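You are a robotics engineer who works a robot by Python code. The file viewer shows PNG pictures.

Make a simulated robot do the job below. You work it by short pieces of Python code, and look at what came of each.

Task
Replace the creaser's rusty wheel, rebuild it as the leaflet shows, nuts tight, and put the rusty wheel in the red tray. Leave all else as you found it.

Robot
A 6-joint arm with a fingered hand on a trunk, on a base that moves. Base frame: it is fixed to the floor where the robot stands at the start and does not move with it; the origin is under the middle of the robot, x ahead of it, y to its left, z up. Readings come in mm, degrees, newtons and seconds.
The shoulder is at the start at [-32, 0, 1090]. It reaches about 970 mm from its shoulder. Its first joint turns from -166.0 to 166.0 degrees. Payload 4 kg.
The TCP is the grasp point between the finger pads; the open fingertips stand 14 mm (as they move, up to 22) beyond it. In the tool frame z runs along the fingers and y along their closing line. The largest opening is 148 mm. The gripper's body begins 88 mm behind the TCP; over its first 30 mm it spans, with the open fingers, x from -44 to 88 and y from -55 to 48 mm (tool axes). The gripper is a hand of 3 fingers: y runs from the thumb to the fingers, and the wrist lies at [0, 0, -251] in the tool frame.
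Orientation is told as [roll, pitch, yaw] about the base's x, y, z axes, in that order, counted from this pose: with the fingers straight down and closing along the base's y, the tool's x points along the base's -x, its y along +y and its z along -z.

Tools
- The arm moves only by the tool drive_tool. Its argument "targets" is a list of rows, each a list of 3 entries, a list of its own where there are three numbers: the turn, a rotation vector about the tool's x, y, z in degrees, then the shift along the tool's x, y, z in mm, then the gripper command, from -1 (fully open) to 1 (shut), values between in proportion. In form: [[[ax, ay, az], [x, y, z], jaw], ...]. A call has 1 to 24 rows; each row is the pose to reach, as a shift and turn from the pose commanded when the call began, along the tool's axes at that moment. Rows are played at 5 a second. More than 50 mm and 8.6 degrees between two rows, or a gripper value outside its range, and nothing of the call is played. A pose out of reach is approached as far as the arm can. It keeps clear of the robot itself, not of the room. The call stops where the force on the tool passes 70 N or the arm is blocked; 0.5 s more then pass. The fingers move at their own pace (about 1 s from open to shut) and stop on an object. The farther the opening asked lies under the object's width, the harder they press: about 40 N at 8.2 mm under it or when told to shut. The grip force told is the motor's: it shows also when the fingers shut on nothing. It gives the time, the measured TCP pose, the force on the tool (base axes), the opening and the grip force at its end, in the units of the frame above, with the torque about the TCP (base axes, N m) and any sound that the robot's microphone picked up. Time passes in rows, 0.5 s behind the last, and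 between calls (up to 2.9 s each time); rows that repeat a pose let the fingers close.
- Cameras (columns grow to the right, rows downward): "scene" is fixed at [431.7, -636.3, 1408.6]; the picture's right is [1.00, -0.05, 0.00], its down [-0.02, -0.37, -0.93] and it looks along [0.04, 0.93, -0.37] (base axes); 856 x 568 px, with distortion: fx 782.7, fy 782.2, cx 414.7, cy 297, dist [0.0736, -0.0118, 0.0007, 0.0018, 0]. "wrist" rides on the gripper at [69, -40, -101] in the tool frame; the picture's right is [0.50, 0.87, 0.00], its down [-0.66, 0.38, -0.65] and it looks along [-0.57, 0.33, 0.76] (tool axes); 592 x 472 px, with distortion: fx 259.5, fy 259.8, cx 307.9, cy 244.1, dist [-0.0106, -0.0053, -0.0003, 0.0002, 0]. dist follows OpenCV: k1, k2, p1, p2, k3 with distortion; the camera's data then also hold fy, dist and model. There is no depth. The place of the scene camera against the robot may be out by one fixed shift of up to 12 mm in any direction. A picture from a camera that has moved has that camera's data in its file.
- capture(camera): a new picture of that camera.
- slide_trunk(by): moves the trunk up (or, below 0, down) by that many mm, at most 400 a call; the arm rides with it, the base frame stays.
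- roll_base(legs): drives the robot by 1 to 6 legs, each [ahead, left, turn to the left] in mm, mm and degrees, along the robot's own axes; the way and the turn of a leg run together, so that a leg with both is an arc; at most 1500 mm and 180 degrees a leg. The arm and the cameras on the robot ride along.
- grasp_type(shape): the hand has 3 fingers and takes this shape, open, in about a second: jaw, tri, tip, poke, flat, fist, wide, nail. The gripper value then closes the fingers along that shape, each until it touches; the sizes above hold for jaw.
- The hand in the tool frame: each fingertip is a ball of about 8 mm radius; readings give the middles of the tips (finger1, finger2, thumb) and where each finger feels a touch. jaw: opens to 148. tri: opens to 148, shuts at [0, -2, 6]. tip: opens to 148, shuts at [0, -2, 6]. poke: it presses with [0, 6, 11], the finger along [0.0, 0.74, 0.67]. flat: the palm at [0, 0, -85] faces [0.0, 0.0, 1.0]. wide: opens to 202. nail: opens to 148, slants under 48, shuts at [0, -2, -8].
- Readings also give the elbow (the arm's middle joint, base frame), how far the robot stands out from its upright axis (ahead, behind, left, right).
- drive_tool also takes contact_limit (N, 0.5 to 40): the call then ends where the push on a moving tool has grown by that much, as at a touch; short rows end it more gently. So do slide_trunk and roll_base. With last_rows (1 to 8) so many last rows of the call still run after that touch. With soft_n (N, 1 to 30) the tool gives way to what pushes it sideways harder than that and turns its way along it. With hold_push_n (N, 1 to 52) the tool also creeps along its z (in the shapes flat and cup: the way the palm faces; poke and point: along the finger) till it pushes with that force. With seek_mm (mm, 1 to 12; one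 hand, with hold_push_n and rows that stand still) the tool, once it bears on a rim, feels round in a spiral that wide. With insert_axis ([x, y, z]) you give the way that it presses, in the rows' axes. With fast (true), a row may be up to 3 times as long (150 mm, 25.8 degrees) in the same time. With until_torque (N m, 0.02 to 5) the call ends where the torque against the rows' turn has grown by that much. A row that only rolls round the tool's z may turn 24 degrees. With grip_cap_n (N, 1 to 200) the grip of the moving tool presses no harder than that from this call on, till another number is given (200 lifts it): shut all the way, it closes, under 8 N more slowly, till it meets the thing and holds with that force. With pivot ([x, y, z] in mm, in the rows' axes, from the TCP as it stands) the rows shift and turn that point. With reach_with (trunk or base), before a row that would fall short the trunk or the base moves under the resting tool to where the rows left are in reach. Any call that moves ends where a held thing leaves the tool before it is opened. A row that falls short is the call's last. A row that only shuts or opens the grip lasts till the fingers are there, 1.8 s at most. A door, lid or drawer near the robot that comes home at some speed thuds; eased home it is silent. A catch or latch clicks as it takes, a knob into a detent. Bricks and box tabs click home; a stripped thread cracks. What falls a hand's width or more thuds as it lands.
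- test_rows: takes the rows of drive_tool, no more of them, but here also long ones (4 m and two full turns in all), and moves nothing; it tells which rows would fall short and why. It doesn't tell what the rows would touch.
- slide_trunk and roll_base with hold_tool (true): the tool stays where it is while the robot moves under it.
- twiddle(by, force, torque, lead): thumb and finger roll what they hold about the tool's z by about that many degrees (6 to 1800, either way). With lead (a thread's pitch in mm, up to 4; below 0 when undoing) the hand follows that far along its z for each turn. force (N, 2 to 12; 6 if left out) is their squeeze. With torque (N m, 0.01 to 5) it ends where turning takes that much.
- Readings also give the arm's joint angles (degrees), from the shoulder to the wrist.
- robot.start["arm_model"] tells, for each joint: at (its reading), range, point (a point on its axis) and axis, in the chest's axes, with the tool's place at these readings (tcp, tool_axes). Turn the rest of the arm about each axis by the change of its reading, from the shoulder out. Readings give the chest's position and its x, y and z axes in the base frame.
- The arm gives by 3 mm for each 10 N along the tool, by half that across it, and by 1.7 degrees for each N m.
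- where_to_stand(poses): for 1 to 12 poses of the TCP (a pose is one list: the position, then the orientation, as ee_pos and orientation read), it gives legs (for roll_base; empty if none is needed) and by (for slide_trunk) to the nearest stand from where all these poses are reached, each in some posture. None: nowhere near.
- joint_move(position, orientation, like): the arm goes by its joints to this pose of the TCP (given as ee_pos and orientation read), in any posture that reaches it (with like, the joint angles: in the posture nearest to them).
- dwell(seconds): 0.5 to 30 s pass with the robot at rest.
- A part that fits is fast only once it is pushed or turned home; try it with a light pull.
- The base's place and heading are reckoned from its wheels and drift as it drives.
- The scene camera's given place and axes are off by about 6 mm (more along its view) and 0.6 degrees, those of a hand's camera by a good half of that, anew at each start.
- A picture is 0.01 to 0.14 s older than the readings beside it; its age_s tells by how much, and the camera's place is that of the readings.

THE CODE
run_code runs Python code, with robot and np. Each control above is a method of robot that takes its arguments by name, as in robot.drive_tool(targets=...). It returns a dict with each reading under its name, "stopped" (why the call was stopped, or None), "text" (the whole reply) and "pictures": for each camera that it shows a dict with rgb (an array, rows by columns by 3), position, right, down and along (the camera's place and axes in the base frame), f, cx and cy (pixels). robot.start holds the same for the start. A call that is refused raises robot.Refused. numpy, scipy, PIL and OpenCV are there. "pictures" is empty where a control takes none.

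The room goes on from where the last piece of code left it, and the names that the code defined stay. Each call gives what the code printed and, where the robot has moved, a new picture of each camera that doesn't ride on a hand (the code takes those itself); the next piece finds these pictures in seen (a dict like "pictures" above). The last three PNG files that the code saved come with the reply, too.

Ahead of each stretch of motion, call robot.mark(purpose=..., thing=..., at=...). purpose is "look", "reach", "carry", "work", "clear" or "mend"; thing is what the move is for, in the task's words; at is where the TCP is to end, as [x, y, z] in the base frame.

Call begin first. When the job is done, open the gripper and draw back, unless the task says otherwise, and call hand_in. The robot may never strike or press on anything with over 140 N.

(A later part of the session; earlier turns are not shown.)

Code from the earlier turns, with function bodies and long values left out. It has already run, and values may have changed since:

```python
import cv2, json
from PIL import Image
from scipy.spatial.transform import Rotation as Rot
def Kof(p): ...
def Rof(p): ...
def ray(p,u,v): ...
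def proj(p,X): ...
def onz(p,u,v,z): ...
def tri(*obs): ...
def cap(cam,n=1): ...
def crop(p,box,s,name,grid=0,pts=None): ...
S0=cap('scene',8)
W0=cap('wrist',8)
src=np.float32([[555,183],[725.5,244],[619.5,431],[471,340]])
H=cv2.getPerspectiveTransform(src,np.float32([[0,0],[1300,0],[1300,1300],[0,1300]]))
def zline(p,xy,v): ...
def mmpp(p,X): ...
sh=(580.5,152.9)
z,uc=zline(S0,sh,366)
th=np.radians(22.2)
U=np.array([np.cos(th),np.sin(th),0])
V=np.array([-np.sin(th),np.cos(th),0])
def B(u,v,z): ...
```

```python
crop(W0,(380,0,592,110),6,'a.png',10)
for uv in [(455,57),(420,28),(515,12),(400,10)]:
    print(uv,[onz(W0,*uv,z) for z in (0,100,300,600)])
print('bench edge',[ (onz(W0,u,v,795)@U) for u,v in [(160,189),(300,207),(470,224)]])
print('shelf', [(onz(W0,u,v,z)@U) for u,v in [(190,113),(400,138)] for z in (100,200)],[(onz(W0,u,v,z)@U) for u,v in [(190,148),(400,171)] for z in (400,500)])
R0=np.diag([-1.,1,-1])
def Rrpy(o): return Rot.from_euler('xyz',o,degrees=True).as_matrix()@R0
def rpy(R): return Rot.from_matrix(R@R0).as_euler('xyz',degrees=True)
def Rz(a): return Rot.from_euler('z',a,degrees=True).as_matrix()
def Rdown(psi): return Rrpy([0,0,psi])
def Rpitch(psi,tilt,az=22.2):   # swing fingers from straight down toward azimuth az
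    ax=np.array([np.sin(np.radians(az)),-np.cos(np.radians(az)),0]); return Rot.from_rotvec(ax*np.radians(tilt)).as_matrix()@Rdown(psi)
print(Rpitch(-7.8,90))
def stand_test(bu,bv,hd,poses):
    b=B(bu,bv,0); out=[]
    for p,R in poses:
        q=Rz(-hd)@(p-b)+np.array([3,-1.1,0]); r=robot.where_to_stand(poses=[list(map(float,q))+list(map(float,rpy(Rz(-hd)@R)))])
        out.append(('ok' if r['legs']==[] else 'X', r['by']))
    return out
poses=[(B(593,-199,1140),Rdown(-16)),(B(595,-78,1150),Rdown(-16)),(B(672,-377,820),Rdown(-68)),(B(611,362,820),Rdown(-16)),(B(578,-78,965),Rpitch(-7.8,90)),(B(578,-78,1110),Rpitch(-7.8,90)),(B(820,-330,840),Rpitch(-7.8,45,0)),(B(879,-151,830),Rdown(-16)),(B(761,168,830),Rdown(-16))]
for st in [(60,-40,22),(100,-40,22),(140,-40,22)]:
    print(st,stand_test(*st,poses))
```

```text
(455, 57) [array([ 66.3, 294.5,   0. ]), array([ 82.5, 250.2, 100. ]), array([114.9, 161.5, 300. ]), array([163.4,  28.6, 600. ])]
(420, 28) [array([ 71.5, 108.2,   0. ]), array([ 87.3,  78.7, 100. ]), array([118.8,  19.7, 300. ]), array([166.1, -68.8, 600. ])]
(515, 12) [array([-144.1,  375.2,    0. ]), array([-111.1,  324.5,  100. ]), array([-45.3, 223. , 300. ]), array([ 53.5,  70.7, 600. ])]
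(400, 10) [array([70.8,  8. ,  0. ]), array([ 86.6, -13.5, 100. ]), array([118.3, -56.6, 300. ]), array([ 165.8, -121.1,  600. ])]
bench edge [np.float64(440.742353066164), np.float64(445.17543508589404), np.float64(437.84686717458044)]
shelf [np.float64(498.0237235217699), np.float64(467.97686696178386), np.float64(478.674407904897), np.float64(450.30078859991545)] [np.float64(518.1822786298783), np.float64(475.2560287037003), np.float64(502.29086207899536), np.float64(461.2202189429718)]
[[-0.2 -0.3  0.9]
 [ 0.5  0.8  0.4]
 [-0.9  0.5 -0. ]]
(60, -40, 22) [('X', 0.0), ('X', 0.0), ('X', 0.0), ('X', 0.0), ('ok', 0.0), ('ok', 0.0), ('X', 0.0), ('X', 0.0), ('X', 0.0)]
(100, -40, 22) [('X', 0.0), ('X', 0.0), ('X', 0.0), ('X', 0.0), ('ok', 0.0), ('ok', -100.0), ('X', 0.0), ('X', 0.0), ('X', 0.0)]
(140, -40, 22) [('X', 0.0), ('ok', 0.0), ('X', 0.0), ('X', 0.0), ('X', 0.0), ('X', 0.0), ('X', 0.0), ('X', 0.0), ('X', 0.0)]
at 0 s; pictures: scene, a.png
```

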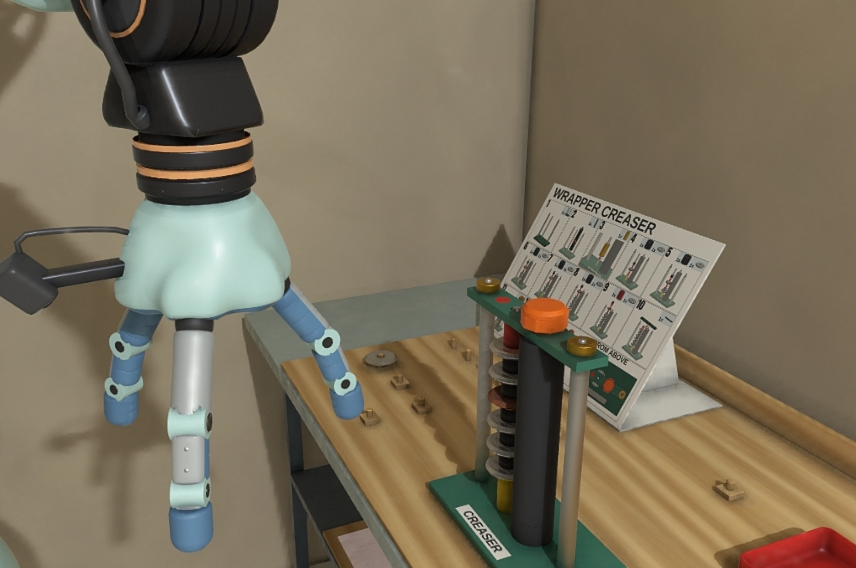

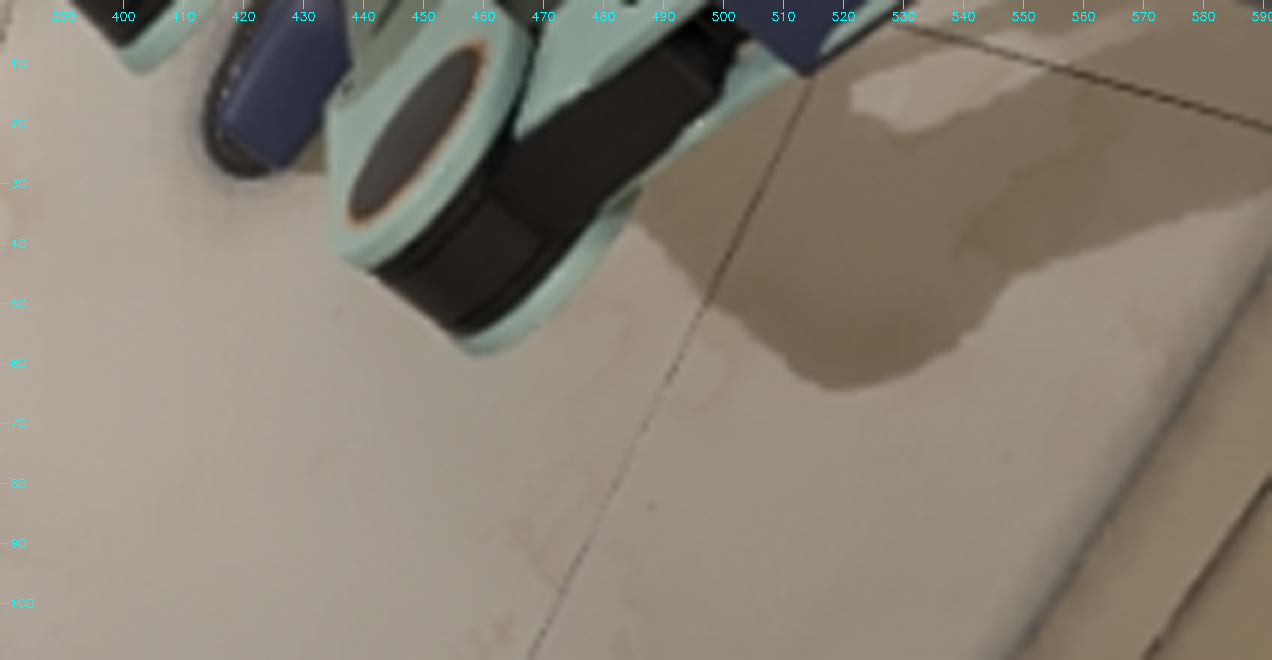

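```python
am=robot.start['arm_model']
AT=np.array(am['at']);PT=np.array(am['point']);AX=np.array(am['axis']);RG=np.array(am['range'])
T0=np.eye(4);T0[:3,:3]=np.array(am['tool_axes']).T;T0[:3,3]=am['tcp']
def fk(q):
    T=np.eye(4)
    for i in range(7):
        if i==2: continue
        R=Rot.from_rotvec(AX[i]/np.linalg.norm(AX[i])*np.radians(q[i]-AT[i])).as_matrix();M=np.eye(4);M[:3,:3]=R;M[:3,3]=PT[i]-R@PT[i];T=T@M
    return T@T0
from scipy.optimize import least_squares
def chestT(r):
    C=np.eye(4);C[:3,:3]=np.array(r['chest axes']).T;C[:3,3]=r['chest position'];return C
C0=chestT(robot.start)
print((C0@fk(AT)).round(2))
def ik(C,p,R,q0):
    idx=[0,1,3,4,5,6]
    def f(x):
        q=np.zeros(7);q[idx]=x;T=C@fk(q)
        return np.r_[T[:3,3]-p,200*Rot.from_matrix(T[:3,:3]@R.T).as_rotvec()]
    s=least_squares(f,np.clip(np.array(q0,float)[idx],RG[idx,0]+.1,RG[idx,1]-.1),bounds=(RG[idx,0],RG[idx,1]));q=np.zeros(7);q[idx]=s.x;return q,np.linalg.norm(s.fun)
def rows_from(p0,Rc,poses,jaw=-1):
    return [[list(map(float,Rot.from_matrix(Rc.T@R).as_rotvec(degrees=True))),list(map(float,Rc.T@(p-p0))),jaw] for p,R in poses]
def tst(bu,bv,hd,poses,dz=0):
    b=B(bu,bv,0);p0=np.array(robot.start['ee_pos']);Rc=Rrpy(robot.start['orientation'])
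    for p,R in poses:
        q=Rz(-hd)@(p-b)+np.array([3,-1.1,-dz]);R_=Rz(-hd)@R
        qq,e=ik(C0,q,R_,[0,20,0,70,0,60,-60])
        t=robot.test_rows(targets=rows_from(p0,Rc,[(q,R_)]))['text']
        print('  ',np.array([p@U,p@V,p[2]]),qq,round(e,1),t[:260].replace('\n',' | '))
for st in [(130,-40,22),(200,-40,22)]:
    print(st);tst(*st,poses)
```

```text
[[  -1.    -0.    -0.   339.8]
 [  -0.     1.     0.  -222.5]
 [   0.     0.    -1.  1155.3]
 [   0.     0.     0.     1. ]]
(130, -40, 22)
   [ 593. -199. 1140.] [ 19.8  13.5   0.   79.3   3.2  78.6 -72.2] 0.0 every row is in reach | fingertips at the last pose, as now bent (base frame): [[435.0, -84.0, 1134.0], [547.0, -171.0, 1134.0], [416.0, -224.0, 1134.0]]
   [ 595.  -78. 1150.] [  5.    9.3   0.   83.1   0.8  78.4 -57. ] 0.0 every row is in reach | fingertips at the last pose, as now bent (base frame): [[437.0, 37.0, 1144.0], [549.0, -50.0, 1144.0], [417.0, -103.0, 1144.0]]
   [ 672. -377.  820.] [ 30.5  56.3   0.   57.1   5.4  58.7 -33. ] 0.0 every row is in reach | fingertips at the last pose, as now bent (base frame): [[586.0, -266.0, 814.0], [586.0, -408.0, 814.0], [463.0, -337.0, 814.0]]
   [611. 362. 820.] [-38.2  54.    0.   63.5  -6.9  55.4 -10.3] 0.0 every row is in reach | fingertips at the last pose, as now bent (base frame): [[451.0, 478.0, 814.0], [563.0, 390.0, 814.0], [431.0, 337.0, 814.0]]
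   [578. -78. 965.] [   9.5   42.4    0.   147.   -10.7 -110.   -61.9] 10.7 would fall short: row 1 (row 1: joint 6 at its end (1 is at the shoulder); short by 152.0 mm and 50.0 degrees; no clear posture reaches the last pose from here; it does with the base 0.0 mm ahead and 100.0 to the left; it does with the tool turned by [0.0, 4.0
   [ 578.  -78. 1110.] [ 14.4   6.3   0.  147.  -19.6 -71.7 -51.9] 40.7 would fall short: row 1 (row 1: joint 6 at its end (1 is at the shoulder); short by 91.0 mm and 39.0 degrees; the last pose is in reach with the trunk moved by -150.0 mm; with reach_with the robot looks for a place from which the rows are in reach) | fingertips 
   [ 820. -330.  840.] [ 21.6  51.1   0.   77.9 -36.6  -3.1 -42.7] 0.0 would fall short: row 1 (row 1: joint 6 at its end (1 is at the shoulder); short by 12.0 mm and 2.0 degrees; another posture of the arm reaches the last pose; with reach_with the robot looks for a place from which the rows are in reach) | fingertips at the last 
   [ 879. -151.  830.] [  8.1  76.1   0.   12.1   1.3  73.4 -60.2] 42.2 would fall short: row 1 (row 1: the arm is stretched; short by 93.0 mm and 6.0 degrees; no clear posture reaches the last pose from here; it does with the base 200.0 mm ahead and 0.0 to the left; it does with the tool turned by [4.0, -30.0, 0.0] degrees about 
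   [761. 168. 830.] [-17.6  61.    0.   43.8  -3.   66.5 -33.4] 0.0 every row is in reach | fingertips at the last pose, as now bent (base frame): [[602.0, 284.0, 824.0], [713.0, 197.0, 823.0], [582.0, 143.0, 824.0]]
(200, -40, 22)
   [ 593. -199. 1140.] [ 23.1   3.3   0.   94.    3.7  74.3 -75.8] 0.0 every row is in reach | fingertips at the last pose, as now bent (base frame): [[365.0, -84.0, 1134.0], [477.0, -171.0, 1134.0], [346.0, -224.0, 1134.0]]
   [ 595.  -78. 1150.] [  5.9  -1.4   0.   97.7   1.   74.6 -58.1] 0.0 every row is in reach | fingertips at the last pose, as now bent (base frame): [[367.0, 37.0, 1144.0], [479.0, -50.0, 1144.0], [347.0, -103.0, 1144.0]]
   [ 672. -377.  820.] [ 33.8  47.1   0.   77.4   6.8  48.  -38.1] 0.0 every row is in reach | fingertips at the last pose, as now bent (base frame): [[516.0, -267.0, 814.0], [516.0, -409.0, 814.0], [393.0, -338.0, 814.0]]
   [611. 362. 820.] [-42.3  46.5   0.   80.6  -8.5  46.4  -4.2] 0.0 every row is in reach | fingertips at the last pose, as now bent (base frame): [[381.0, 477.0, 814.0], [493.0, 390.0, 814.0], [361.0, 337.0, 814.0]]
   [578. -78. 965.] [  25.1   48.8    0.   147.   -39.4 -115.   -72.2] 60.1 would fall short: row 1 (row 1: joint 6 at its end (1 is at the shoulder); short by 145.0 mm and 51.0 degrees; no clear posture reaches the last pose from here; it does with the base -71.0 mm ahead and 71.0 to the left; with reach_with the robot looks for a pl
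   [ 578.  -78. 1110.] [ 34.1  -0.8   0.  147.  -55.7 -69.9 -34.1] 91.1 would fall short: row 1 (row 1: joint 6 at its end (1 is at the shoulder); short by 82.0 mm and 40.0 degrees; no clear posture reaches the last pose from here; it does with the base -71.0 mm ahead and 71.0 to the left and the trunk moved by -150.0; with reach_
   [ 820. -330.  840.] [ 24.3  44.2   0.   94.7 -18.3 -13.  -63.1] 0.0 would fall short: row 1 (row 1: joint 6 at its end (1 is at the shoulder); short by 71.0 mm and 9.0 degrees; another posture of the arm reaches the last pose; with reach_with the robot looks for a place from which the rows are in reach) | fingertips at the last 
   [ 879. -151.  830.] [  8.9  72.    0.   20.1   1.4  78.8 -61.1] 0.0 every row is in reach | fingertips at the last pose, as now bent (base frame): [[651.0, -35.0, 824.0], [763.0, -122.0, 823.0], [631.0, -175.0, 824.0]]
   [761. 168. 830.] [-19.5  48.1   0.   71.2  -3.8  52.1 -30.4] 0.0 every row is in reach | fingertips at the last pose, as now bent (base frame): [[532.0, 284.0, 824.0], [643.0, 196.0, 824.0], [512.0, 143.0, 824.0]]
at 0 s; pictures: scene
```

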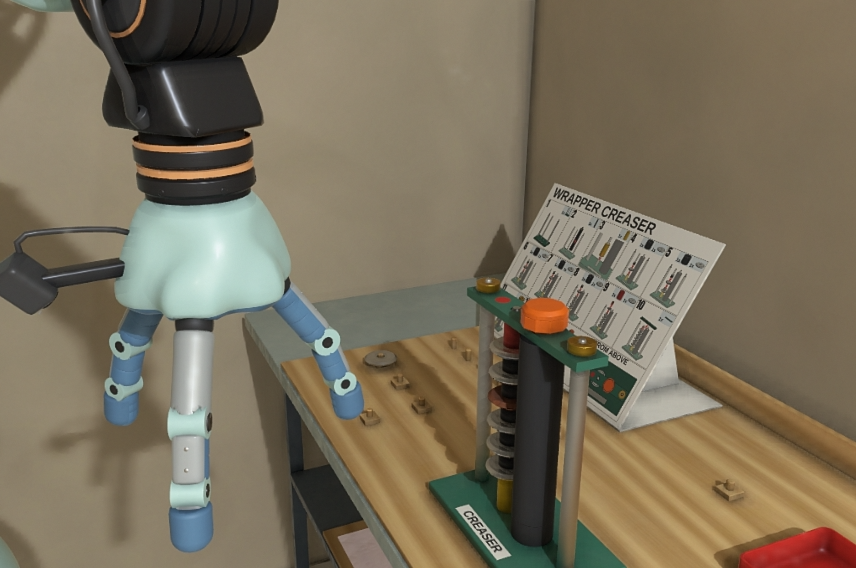

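```python
poses=[(B(593,-199,1140),Rdown(-16)),(B(595,-78,1150),Rdown(-16)),(B(672,-377,820),Rdown(-68)),(B(611,362,820),Rdown(-16)),(B(530,-78,965),Rpitch(-7.8,90)),(B(578,-78,965),Rpitch(-7.8,90)),(B(578,-78,1095),Rpitch(-7.8,90)),(B(820,-330,840),Rpitch(-7.8,45,0))]
for st in [(100,-40,22),(80,-30,22),(100,-20,0),(100,-20,45)]:
    print(st);tst(*st,poses)
```

```text
row is in reach | fingertips at the last pose, as now bent (base frame): [[616.0, -266.0, 814.0], [616.0, -408.0, 814.0], [493.0, -337.0, 814.0]]
   [611. 362. 820.] [-36.6  58.4   0.   53.9  -6.3  60.5 -12.6] 0.0 every row is in reach | fingertips at the last pose, as now bent (base frame): [[481.0, 478.0, 814.0], [593.0, 390.0, 814.0], [461.0, 337.0, 814.0]]
   [530. -78. 965.] [  11.    45.7    0.   147.   -13.6 -115.   -63.3] 22.9 would fall short: row 1 (row 1: joint 6 at its end (1 is at the shoulder); short by 149.0 mm and 50.0 degrees; no clear posture reaches the last pose from here; it does with the base 0.0 mm ahead and 100.0 to the left; it does with the tool turned by [0.0, 8.0
   [578. -78. 965.] [   8.    39.2    0.   144.6   -8.3 -103.   -60.6] 0.0 would fall short: row 1 (row 1: joint 6 at its end (1 is at the shoulder); short by 156.0 mm and 49.0 degrees; another posture of the arm reaches the last pose; with reach_with the robot looks for a place from which the rows are in reach) | fingertips at the las
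   [ 578.  -78. 1095.] [  9.5  11.9   0.  147.  -10.7 -78.3 -56.3] 13.7 would fall short: row 1 (row 1: joint 6 at its end (1 is at the shoulder); short by 101.0 mm and 40.0 degrees; the last pose is in reach with the trunk moved by -100.0 mm; with reach_with the robot looks for a place from which the rows are in reach) | fingertips
   [ 820. -330.  840.] [  20.6   54.8    0.    69.3   24.6    2.6 -103.3] 0.0 every row is in reach | fingertips at the last pose, as now bent (base frame): [[703.0, -228.0, 789.0], [789.0, -283.0, 889.0], [689.0, -364.0, 827.0]]
(80, -30, 22)
   [ 593. -199. 1140.] [ 19.   22.3   0.   65.2   3.   83.8 -71. ] 0.0 every row is in reach | fingertips at the last pose, as now bent (base frame): [[486.0, -93.0, 1134.0], [597.0, -181.0, 1134.0], [466.0, -234.0, 1134.0]]
   [ 595.  -78. 1150.] [  5.6  17.9   0.   70.1   0.9  82.9 -57.6] 0.0 every row is in reach | fingertips at the last pose, as now bent (base frame): [[487.0, 28.0, 1144.0], [599.0, -60.0, 1144.0], [467.0, -113.0, 1144.0]]
   [ 672. -377.  820.] [ 29.1  70.2   0.   27.8   4.6  74.1 -30.1] 0.0 every row is in reach | fingertips at the last pose, as now bent (base frame): [[636.0, -276.0, 814.0], [636.0, -418.0, 814.0], [513.0, -347.0, 814.0]]
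   [611. 362. 820.] [-35.   60.6   0.   48.9  -5.9  63.1 -14.7] 0.0 every row is in reach | fingertips at the last pose, as now bent (base frame): [[501.0, 468.0, 814.0], [613.0, 380.0, 814.0], [481.0, 327.0, 814.0]]
   [530. -78. 965.] [  11.5   41.7    0.   147.   -12.7 -108.8  -62. ] 7.8 would fall short: row 1 (row 1: joint 6 at its end (1 is at the shoulder); short by 149.0 mm and 50.0 degrees; no clear posture reaches the last pose from here; it does with the base 0.0 mm ahead and 100.0 to the left; it does with the tool turned by [0.0, 4.0
   [578. -78. 965.] [  9.4  38.9   0.  141.2  -9.6 -99.3 -60.1] 0.0 would fall short: row 1 (row 1: joint 6 at its end (1 is at the shoulder); short by 158.0 mm and 49.0 degrees; another posture of the arm reaches the last pose; with reach_with the robot looks for a place from which the rows are in reach) | fingertips at the las
   [ 578.  -78. 1095.] [ 10.1  12.6   0.  145.7 -10.4 -77.8 -56.2] 0.0 would fall short: row 1 (row 1: joint 6 at its end (1 is at the shoulder); short by 104.0 mm and 40.0 degrees; another posture of the arm reaches the last pose; with reach_with the robot looks for a place from which the rows are in reach) | fingertips at the las
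   [ 820. -330.  840.] [ 20.8  58.3   0.   61.5  10.6   6.8 -89.4] 0.0 every row is in reach | fingertips at the last pose, as now bent (base frame): [[723.0, -237.0, 789.0], [809.0, -293.0, 889.0], [709.0, -374.0, 827.0]]
(100, -20, 0)
   [ 593. -199. 1140.] [ -2.1  19.2   0.   69.7  -0.3  82.  -71.9] 0.0 every row is in reach | fingertips at the last pose, as now bent (base frame): [[470.0, 77.0, 1134.0], [606.0, 38.0, 1134.0], [504.0, -61.0, 1134.0]]
   [ 595.  -78. 1150.] [-16.   14.6   0.   75.7  -2.5  80.9 -57.8] 0.0 every row is in reach | fingertips at the last pose, as now bent (base frame): [[426.0, 190.0, 1144.0], [562.0, 151.0, 1144.0], [460.0, 52.0, 1144.0]]
   [ 672. -377.  820.] [  9.5  65.3   0.   35.8   1.6  69.9 -32. ] 0.0 every row is in reach | fingertips at the last pose, as now bent (base frame): [[678.0, -35.0, 813.0], [731.0, -167.0, 813.0], [590.0, -147.0, 814.0]]
   [611. 362. 820.] [-56.4  56.6   0.   62.6  -9.2  56.1 -12.7] 0.0 every row is in reach | fingertips at the last pose, as now bent (base frame): [[274.0, 604.0, 814.0], [410.0, 564.0, 814.0], [308.0, 466.0, 814.0]]
   [530. -78. 965.] [  -1.2   44.4    0.   147.   -24.5 -111.7  -68.6] 18.8 would fall short: row 1 (row 1: joint 6 at its end (1 is at the shoulder); short by 201.0 mm and 47.0 degrees; no clear posture reaches the last pose from here; it does with the base -71.0 mm ahead and 71.0 to the left; it does with the tool turned by [-1.0, 4
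   [578. -78. 965.] [  -6.1   39.1    0.   144.   -16.5 -101.5  -64.4] 0.0 would fall short: row 1 (row 1: joint 6 at its end (1 is at the shoulder); short by 211.0 mm and 46.0 degrees; another posture of the arm reaches the last pose; with reach_with the robot looks for a place from which the rows are in reach) | fingertips at the las
   [ 578.  -78. 1095.] [ -5.7  11.9   0.  147.  -18.  -78.2 -57.2] 9.7 would fall short: row 1 (row 1: joint 6 at its end (1 is at the shoulder); short by 153.0 mm and 37.0 degrees; the last pose is in reach with the trunk moved by -50.0 mm; with reach_with the robot looks for a place from which the rows are in reach) | fingertips 
   [ 820. -330.  840.] [  1.5  55.6   0.   66.1  16.6   4.3 -99.7] 0.0 every row is in reach | fingertips at the last pose, as now bent (base frame): [[744.0, 33.0, 789.0], [844.0, 14.0, 889.0], [782.0, -98.0, 827.0]]
(100, -20, 45)
   [ 593. -199. 1140.] [ 44.4  20.3   0.   71.7   6.5  81.5 -74. ] 0.0 every row is in reach | fingertips at the last pose, as now bent (base frame): [[389.0, -276.0, 1134.0], [458.0, -401.0, 1134.0], [316.0, -398.0, 1134.0]]
   [ 595.  -78. 1150.] [ 30.9  15.2   0.   76.1   4.8  80.9 -60.4] 0.0 every row is in reach | fingertips at the last pose, as now bent (base frame): [[438.0, -166.0, 1144.0], [507.0, -290.0, 1144.0], [365.0, -287.0, 1144.0]]
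   [ 672. -377.  820.] [ 52.7  65.    0.   43.8   8.   65.8 -32.6] 0.0 every row is in reach | fingertips at the last pose, as now bent (base frame): [[457.0, -504.0, 814.0], [401.0, -634.0, 814.0], [316.0, -521.0, 814.0]]
   [611. 362. 820.] [-13.2  55.8   0.   56.2  -2.4  59.1 -14.7] 0.0 every row is in reach | fingertips at the last pose, as now bent (base frame): [[623.0, 234.0, 814.0], [691.0, 110.0, 813.0], [549.0, 112.0, 814.0]]
   [530. -78. 965.] [  34.2   46.7    0.   147.   -13.7 -115.   -60. ] 23.4 would fall short: row 1 (row 1: joint 6 at its end (1 is at the shoulder); short by 108.0 mm and 56.0 degrees; no clear posture reaches the last pose from here; it does with the base 0.0 mm ahead and 100.0 to the left; it does with the tool turned by [3.0, 7.0
   [578. -78. 965.] [  31.1   40.5    0.   144.7   -8.1 -103.7  -57.2] 0.0 would fall short: row 1 (row 1: joint 6 at its end (1 is at the shoulder); short by 114.0 mm and 56.0 degrees; another posture of the arm reaches the last pose; with reach_with the robot looks for a place from which the rows are in reach) | fingertips at the las
   [ 578.  -78. 1095.] [ 34.4  13.3   0.  147.  -12.5 -79.2 -52.4] 14.4 would fall short: row 1 (row 1: joint 6 at its end (1 is at the shoulder); short by 48.0 mm and 46.0 degrees; the last pose is in reach with the trunk moved by -100.0 mm; with reach_with the robot looks for a place from which the rows are in reach) | fingertips 
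   [ 820. -330.  840.] [  43.9   56.9    0.    69.1   56.2    4.2 -132.8] 0.0 every row is in reach | fingertips at the last pose, as now bent (base frame): [[552.0, -502.0, 790.0], [609.0, -586.0, 889.0], [486.0, -622.0, 828.0]]
at 0 s; pictures: scene
```

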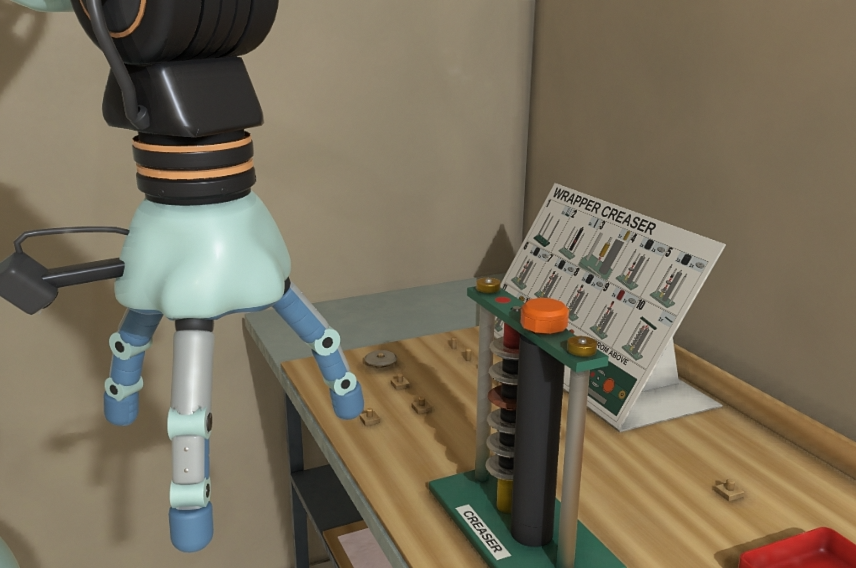

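```python
from scipy.spatial.transform import Slerp
last=robot.start
def show(r,keys=('stopped','ee_pos','orientation','force','torque','grip_width','grip_force','fingertips','joint angles')):
    print(' | '.join(f"{k}: {r.get(k)}" for k in keys))
    known={'clock','ee_pos','orientation','force','torque','grip_width','grip_force','shape','fingertips','joint angles','elbow','trunk travel left (down, up)','robot x, y, heading','stands out','chest position','chest axes'}
    for l in r['text'].split('\n'):
        if l.split(':')[0] not in known: print('   >',l)
def keep(r):
    global last; last=r; show(r); return r
def cur(): return np.array(last['ee_pos'],float),Rrpy(last['orientation'])
def uvz(p): p=np.array(p); return np.array([p@U,p@V,p[2]])
JAW=-1.
def jw(w): return float(np.clip(1-2*w/148.,-1,1))
def plan(wps,step=42,astep=7.5,blend=25,jaw0=None,start=None,minrows=1):
    # wps: list of (p,R,jaw); rounded polyline, eased
    p0,Rc=cur() if start is None else start
    P=[p0]+[np.array(w[0],float) for w in wps];Rs=[Rc]+[w[1] for w in wps];J=[JAW if jaw0 is None else jaw0]+[w[2] for w in wps]
    L=[max(np.linalg.norm(P[i+1]-P[i])/step,np.degrees(Rot.from_matrix(Rs[i].T@Rs[i+1]).magnitude())/astep,1e-3) for i in range(len(wps))]
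    s=np.r_[0,np.cumsum(L)];sl=Slerp(s,Rot.from_matrix(np.array(Rs)));P=np.array(P)
    def pos(t):
        for i in range(1,len(P)-1):
            a=min(blend/max(np.linalg.norm(P[i]-P[i-1]),1e-6),.45)*L[i-1];b=min(blend/max(np.linalg.norm(P[i+1]-P[i]),1e-6),.45)*L[i]
            if blend and s[i]-a<t<s[i]+b:
                lin=lambda x:np.array([np.interp(x,s,P[:,k]) for k in range(3)]);w=(t-s[i]+a)/(a+b)
                return (1-w)**2*lin(s[i]-a)+2*w*(1-w)*P[i]+w*w*lin(s[i]+b)
        return np.array([np.interp(t,s,P[:,k]) for k in range(3)])
    n=max(int(np.ceil(s[-1]+(1.5 if s[-1]>1.5 else 0))),minrows)
    wts=np.ones(n)
    if n>=4: wts[0]=.55;wts[-1]=.3;wts[-2]=.7
    ts=np.cumsum(wts)/wts.sum()*s[-1];ts[-1]=s[-1]
    return [(pos(t),sl(min(t,s[-1])).as_matrix(),float(np.interp(t,s,J))) for t in ts]
def rows_of(seq):
    p0,Rc=cur()
    return [[list(map(float,Rot.from_matrix(Rc.T@R).as_rotvec(degrees=True))),list(map(float,Rc.T@(p-p0))),j] for p,R,j in seq]
def run(seq,**kw):
    global JAW
    assert len(seq)<=24,len(seq)
    r=robot.drive_tool(targets=rows_of(seq),**kw); JAW=seq[-1][2]; return keep(r)
def go(wps,step=42,astep=7.5,blend=25,minrows=1,**kw): return run(plan(wps,step,astep,blend,minrows=minrows),**kw)
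def mark(purpose,thing,at): robot.mark(purpose=purpose,thing=thing,at=[float(x) for x in at])
PSI=-15.8
mark('reach','orange knob of the creaser',B(593,-133.5,1097))
keep(robot.roll_base(legs=[[90,-14,0]]))
print(last['robot x, y, heading'],last['chest position'],last['stands out'])
W1=cap('wrist',4)
go([(B(510,-150,1185),Rdown(PSI),jw(110))])
print(last['chest position'],last['chest axes'])
W2=cap('wrist',6)
crop(W2,(0,0,592,472),2,'a.png',50)
```

```text
stopped: None | ee_pos: [428.6, -237.1, 1155.9] | orientation: [0.0, -0.1, 0.1] | force: [-0.6, -0.7, 0.4] | torque: [-0.01, 0.03, -0.01] | grip_width: 147.7 | grip_force: 0.1 | fingertips: [[71.2, 40.9, 5.7], [-70.8, 41.4, 5.9], [-0.6, -82.0, 6.0]] | joint angles: [35.3, 0.2, 0.0, 96.6, 5.4, 75.8, -126.3]
[87.7, -14.1, 0.2] [27.0, -14.1, 1094.9] [422.0, 296.0, 357.0, 314.0]
stopped: None | ee_pos: [527.1, 53.2, 1185.1] | orientation: [-0.1, -0.1, -16.0] | force: [-0.6, 0.0, 0.2] | torque: [-0.01, 0.0, 0.01] | grip_width: 108.2 | grip_force: 0.1 | fingertips: [[54.2, 31.0, 5.9], [-53.0, 32.3, 5.7], [0.3, -63.0, 6.0]] | joint angles: [-9.4, 4.8, 0.0, 83.9, -1.5, 82.2, -64.5]
   > joints allow a turn about the tool's z of: [230.0, -100.0]
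[26.9, -14.1, 1094.9] [[0.9872, 0.001, -0.1593], [-0.001, 1.0, 0.0], [0.1593, 0.0002, 0.9872]]
at 4 s; pictures: scene, a.png
```

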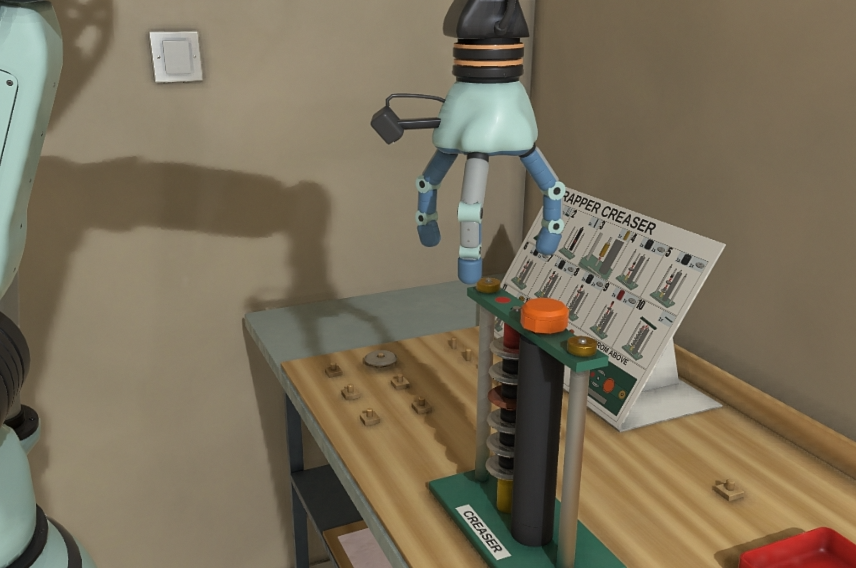

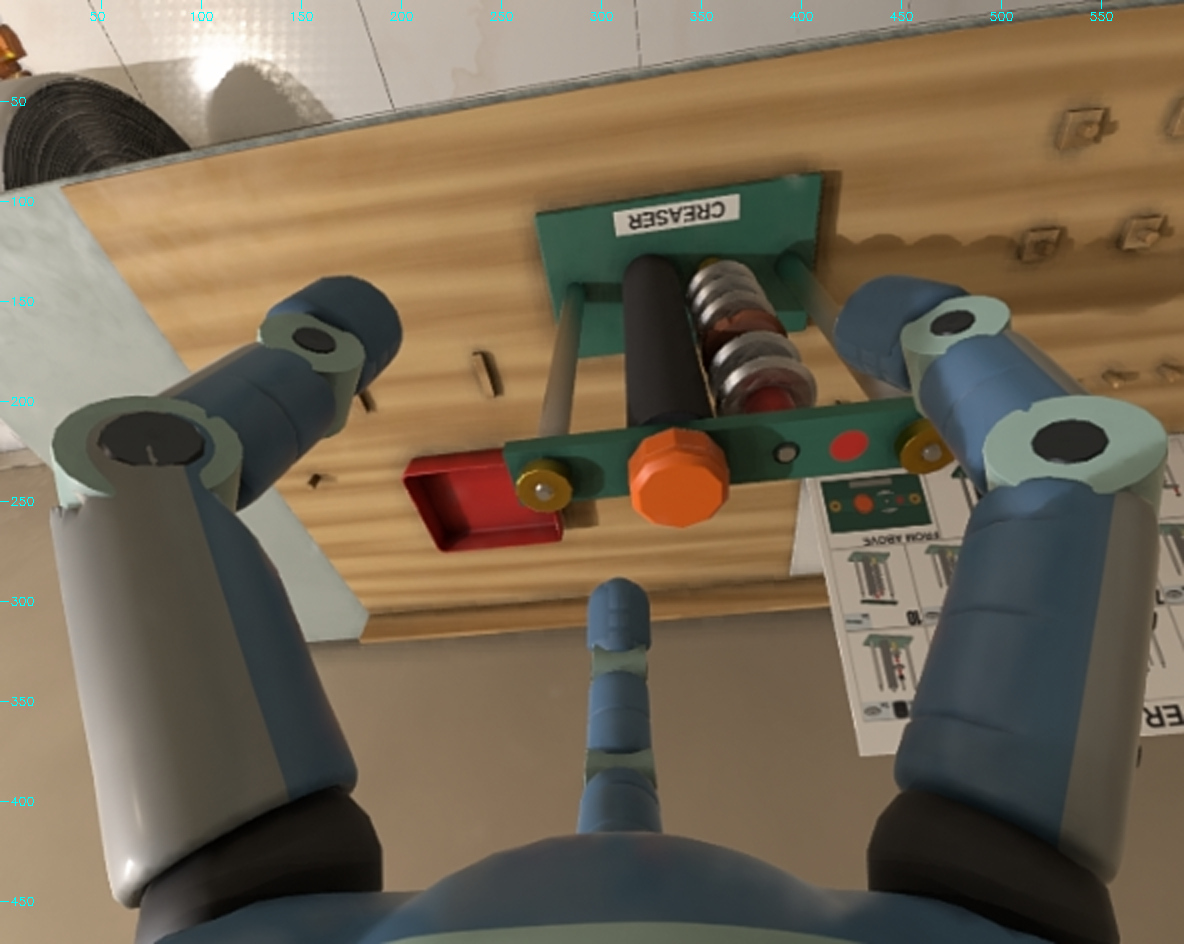

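```python
S1=cap('scene',6); R2=last
crop(W2,(245,185,375,275),10,'a.png',10)
crop(W2,(365,170,495,300),10,'b.png',10)
crop(S1,(360,70,580,300),6,'c.png',10)
```

```text
at 4 s; pictures: a.png, b.png, c.png
```

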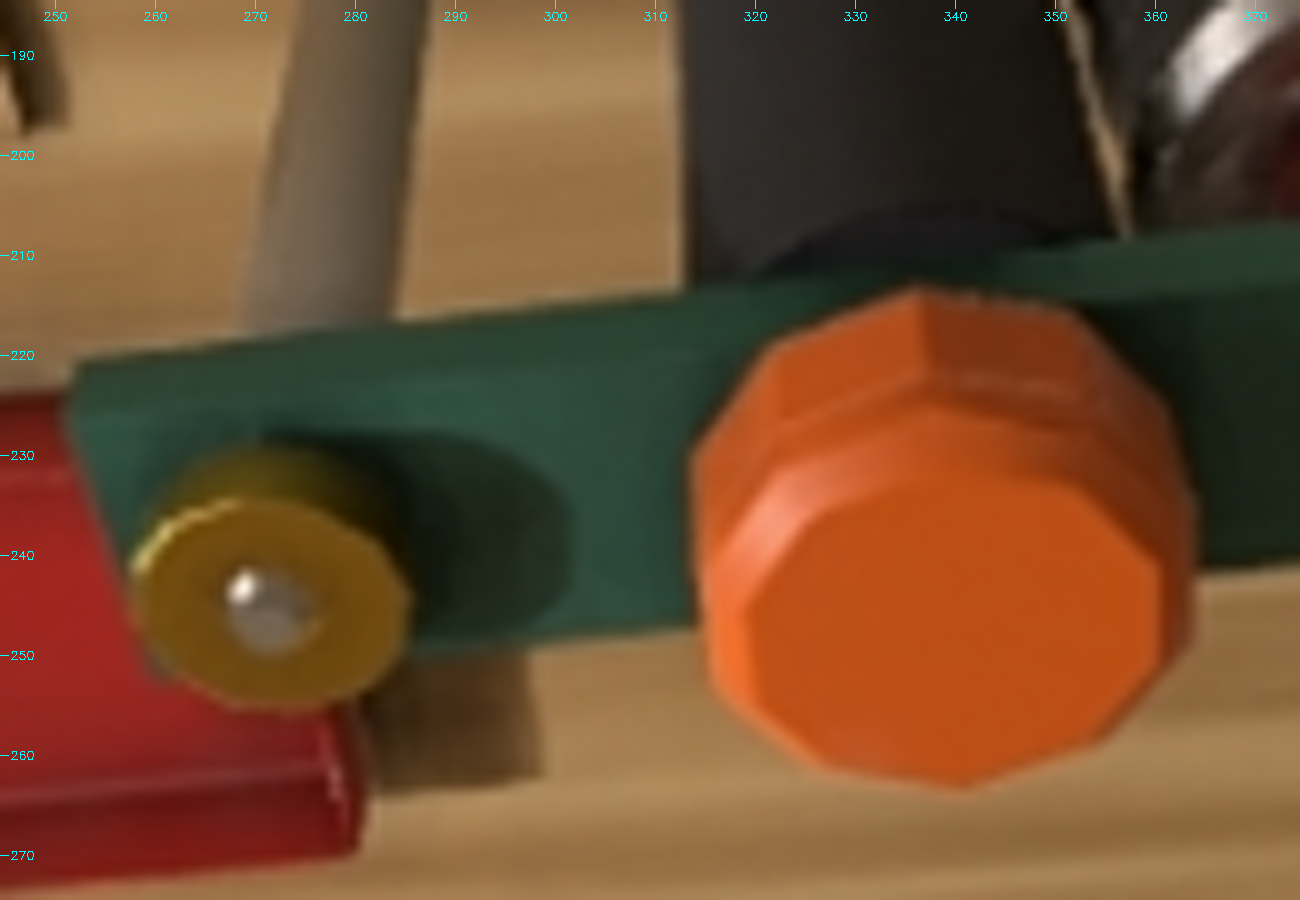

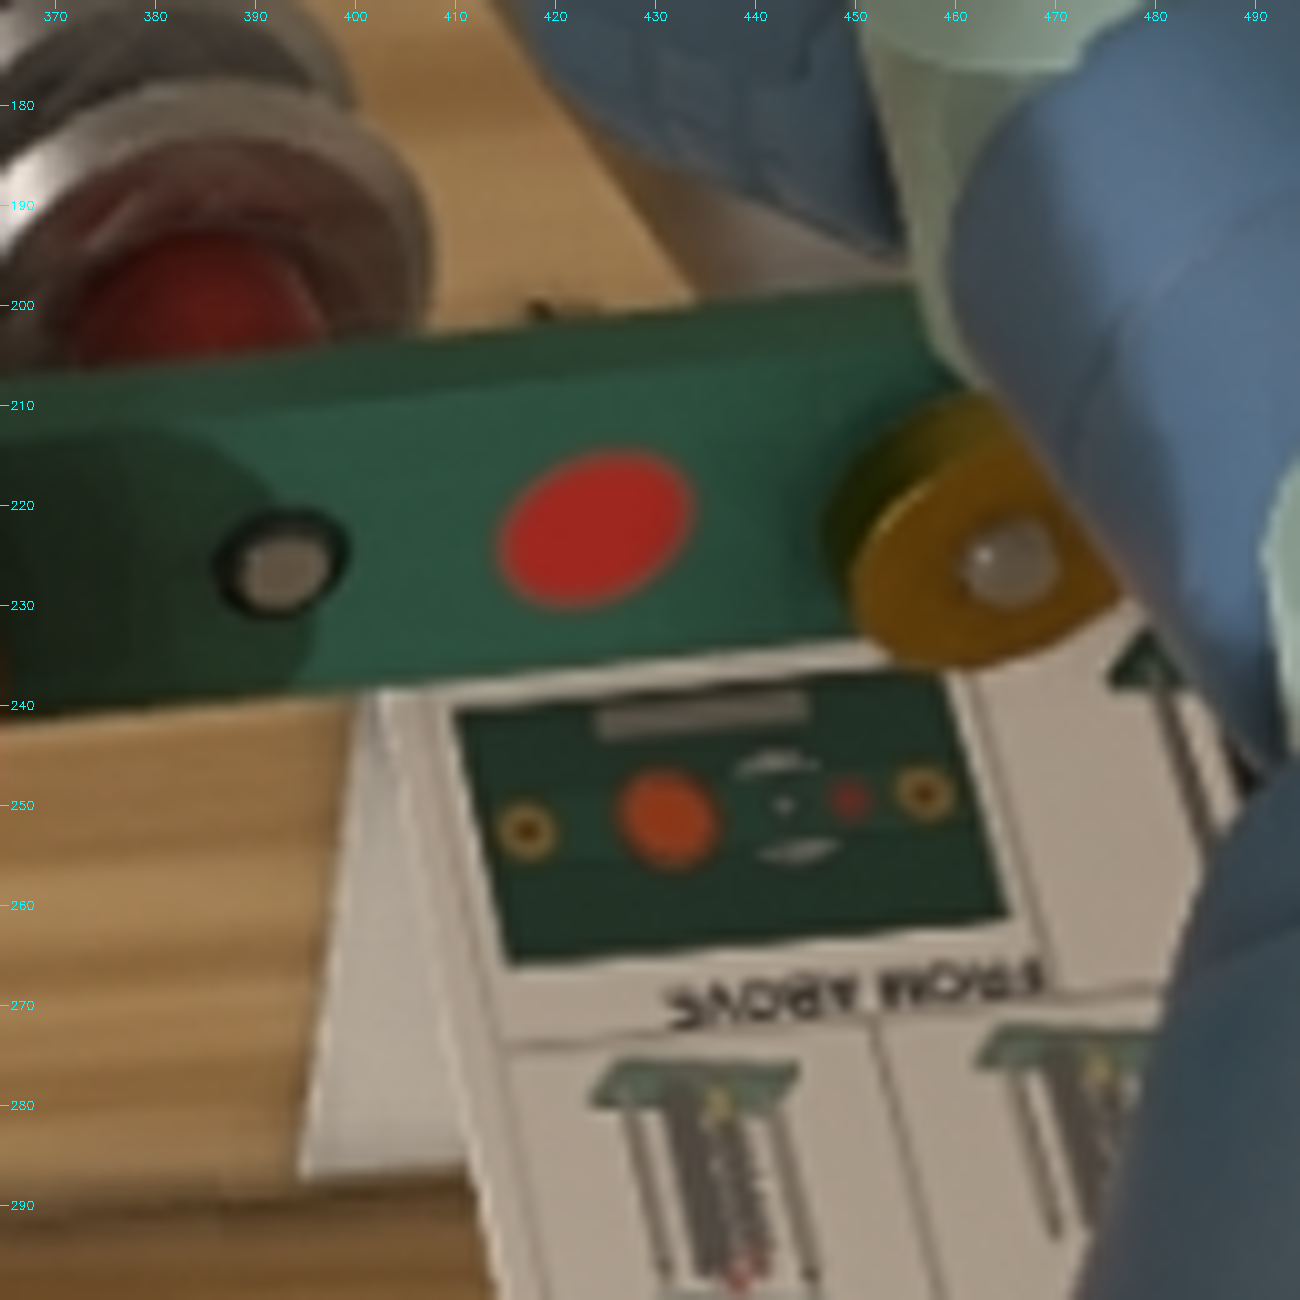

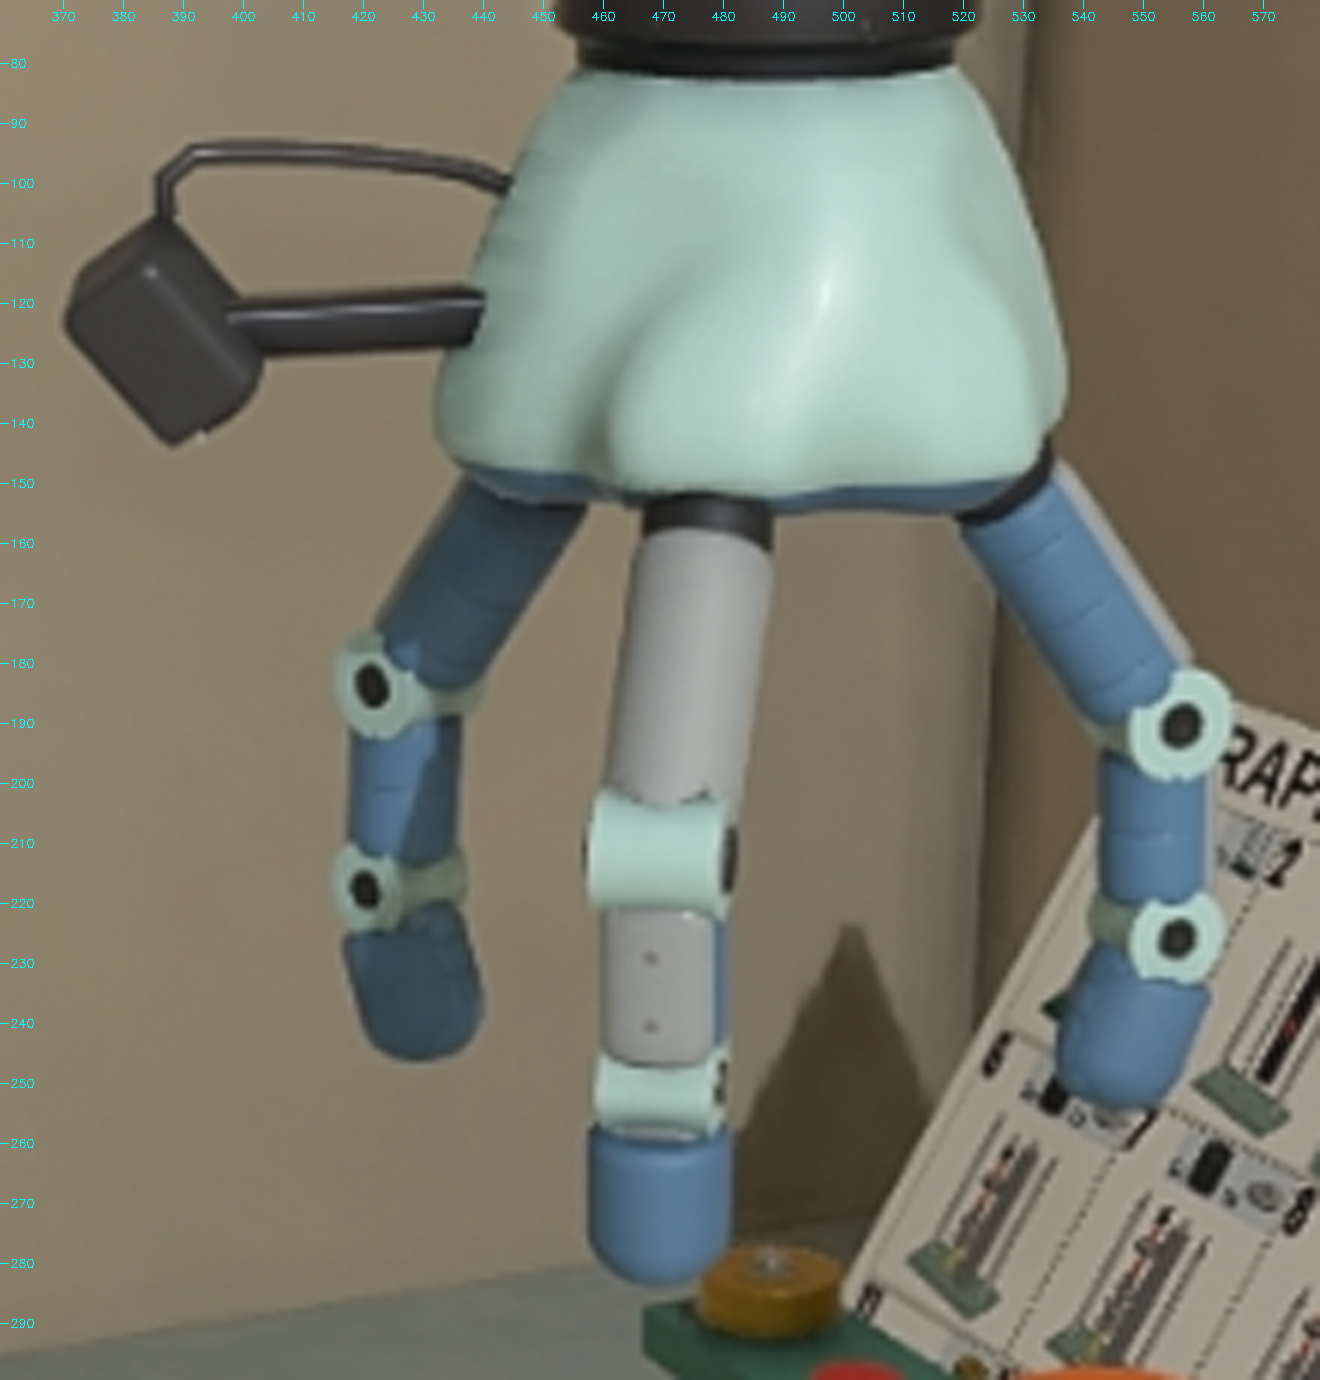

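```python
obs={'nutR':[(S0,582.3,340.5),(W0,359.5,390),(W2,271.5,245.6)],
     'knob':[(S0,544,305),(W0,399.5,399),(W2,339.7,247)],
     'shaft':[(S0,516,308),(W0,426.5,386.5),(W2,392.8,226.3)],
     'dot':[(S0,502,299.5),(W0,442,387),(W2,424,222.4)],
     'nutL':[(S0,488,280.3),(W2,465.3,225.8)],
     'pc1':[(S0,576,362.5),(W0,351,379),(W2,250.8,226.5)]}
for k,o in obs.items():
    X,e=tri(*o);X2,e2=tri(o[0],o[-1]);print(k,uvz(X),e,uvz(X2),e2, uvz(tri(*o[1:])[0]) if len(o)>2 else '')
p,R=cur()
print(proj(S1,[p+R@np.array(t) for t in last['fingertips']]))
print(proj(W2,[p+R@np.array(t) for t in last['fingertips']]))
crop(W2,(490,0,592,210),7,'a.png',10)
crop(W2,(130,150,290,290),8,'b.png',10)
crop(S1,(310,330,490,440),7,'c.png',10)
```

```text
nutR [ 593.  -198.7 1090.2] [0.5, 0.9, 1.3] [ 593.2 -198.4 1089.5] [0.8, 0.8] [ 592.1 -198.6 1090.7]
knob [ 593.7 -132.1 1101.6] [0.5, 0.9, 0.9] [ 593.6 -131.6 1101.6] [0.5, 0.5] [ 594.1 -132.1 1101.1]
shaft [ 595.   -77.3 1078.4] [0.7, 1.0, 1.0] [ 595.5  -76.6 1077.2] [0.5, 0.5] [ 593.4  -77.8 1079.8]
dot [ 595.2  -47.6 1077.8] [0.7, 1.4, 1.5] [ 596.1  -45.8 1075.9] [0.6, 0.6] [ 593.7  -48.2 1079.1]
nutL [ 597.2  -11.  1087.1] [0.8, 0.8] [ 597.2  -11.  1087.1] [0.8, 0.8] 
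pc1 [ 574.3 -216.5 1080. ] [1.1, 2.0, 1.3] [ 574.6 -216.1 1078.3] [0.3, 0.3] [ 573.2 -216.1 1081.5]
[[431.9 236.2]
 [542.5 243.1]
 [470.4 272.2]]
[[432.5 169.7]
 [309.4 303.1]
 [179.8 169.2]]
at 4 s; pictures: a.png, b.png, c.png
```

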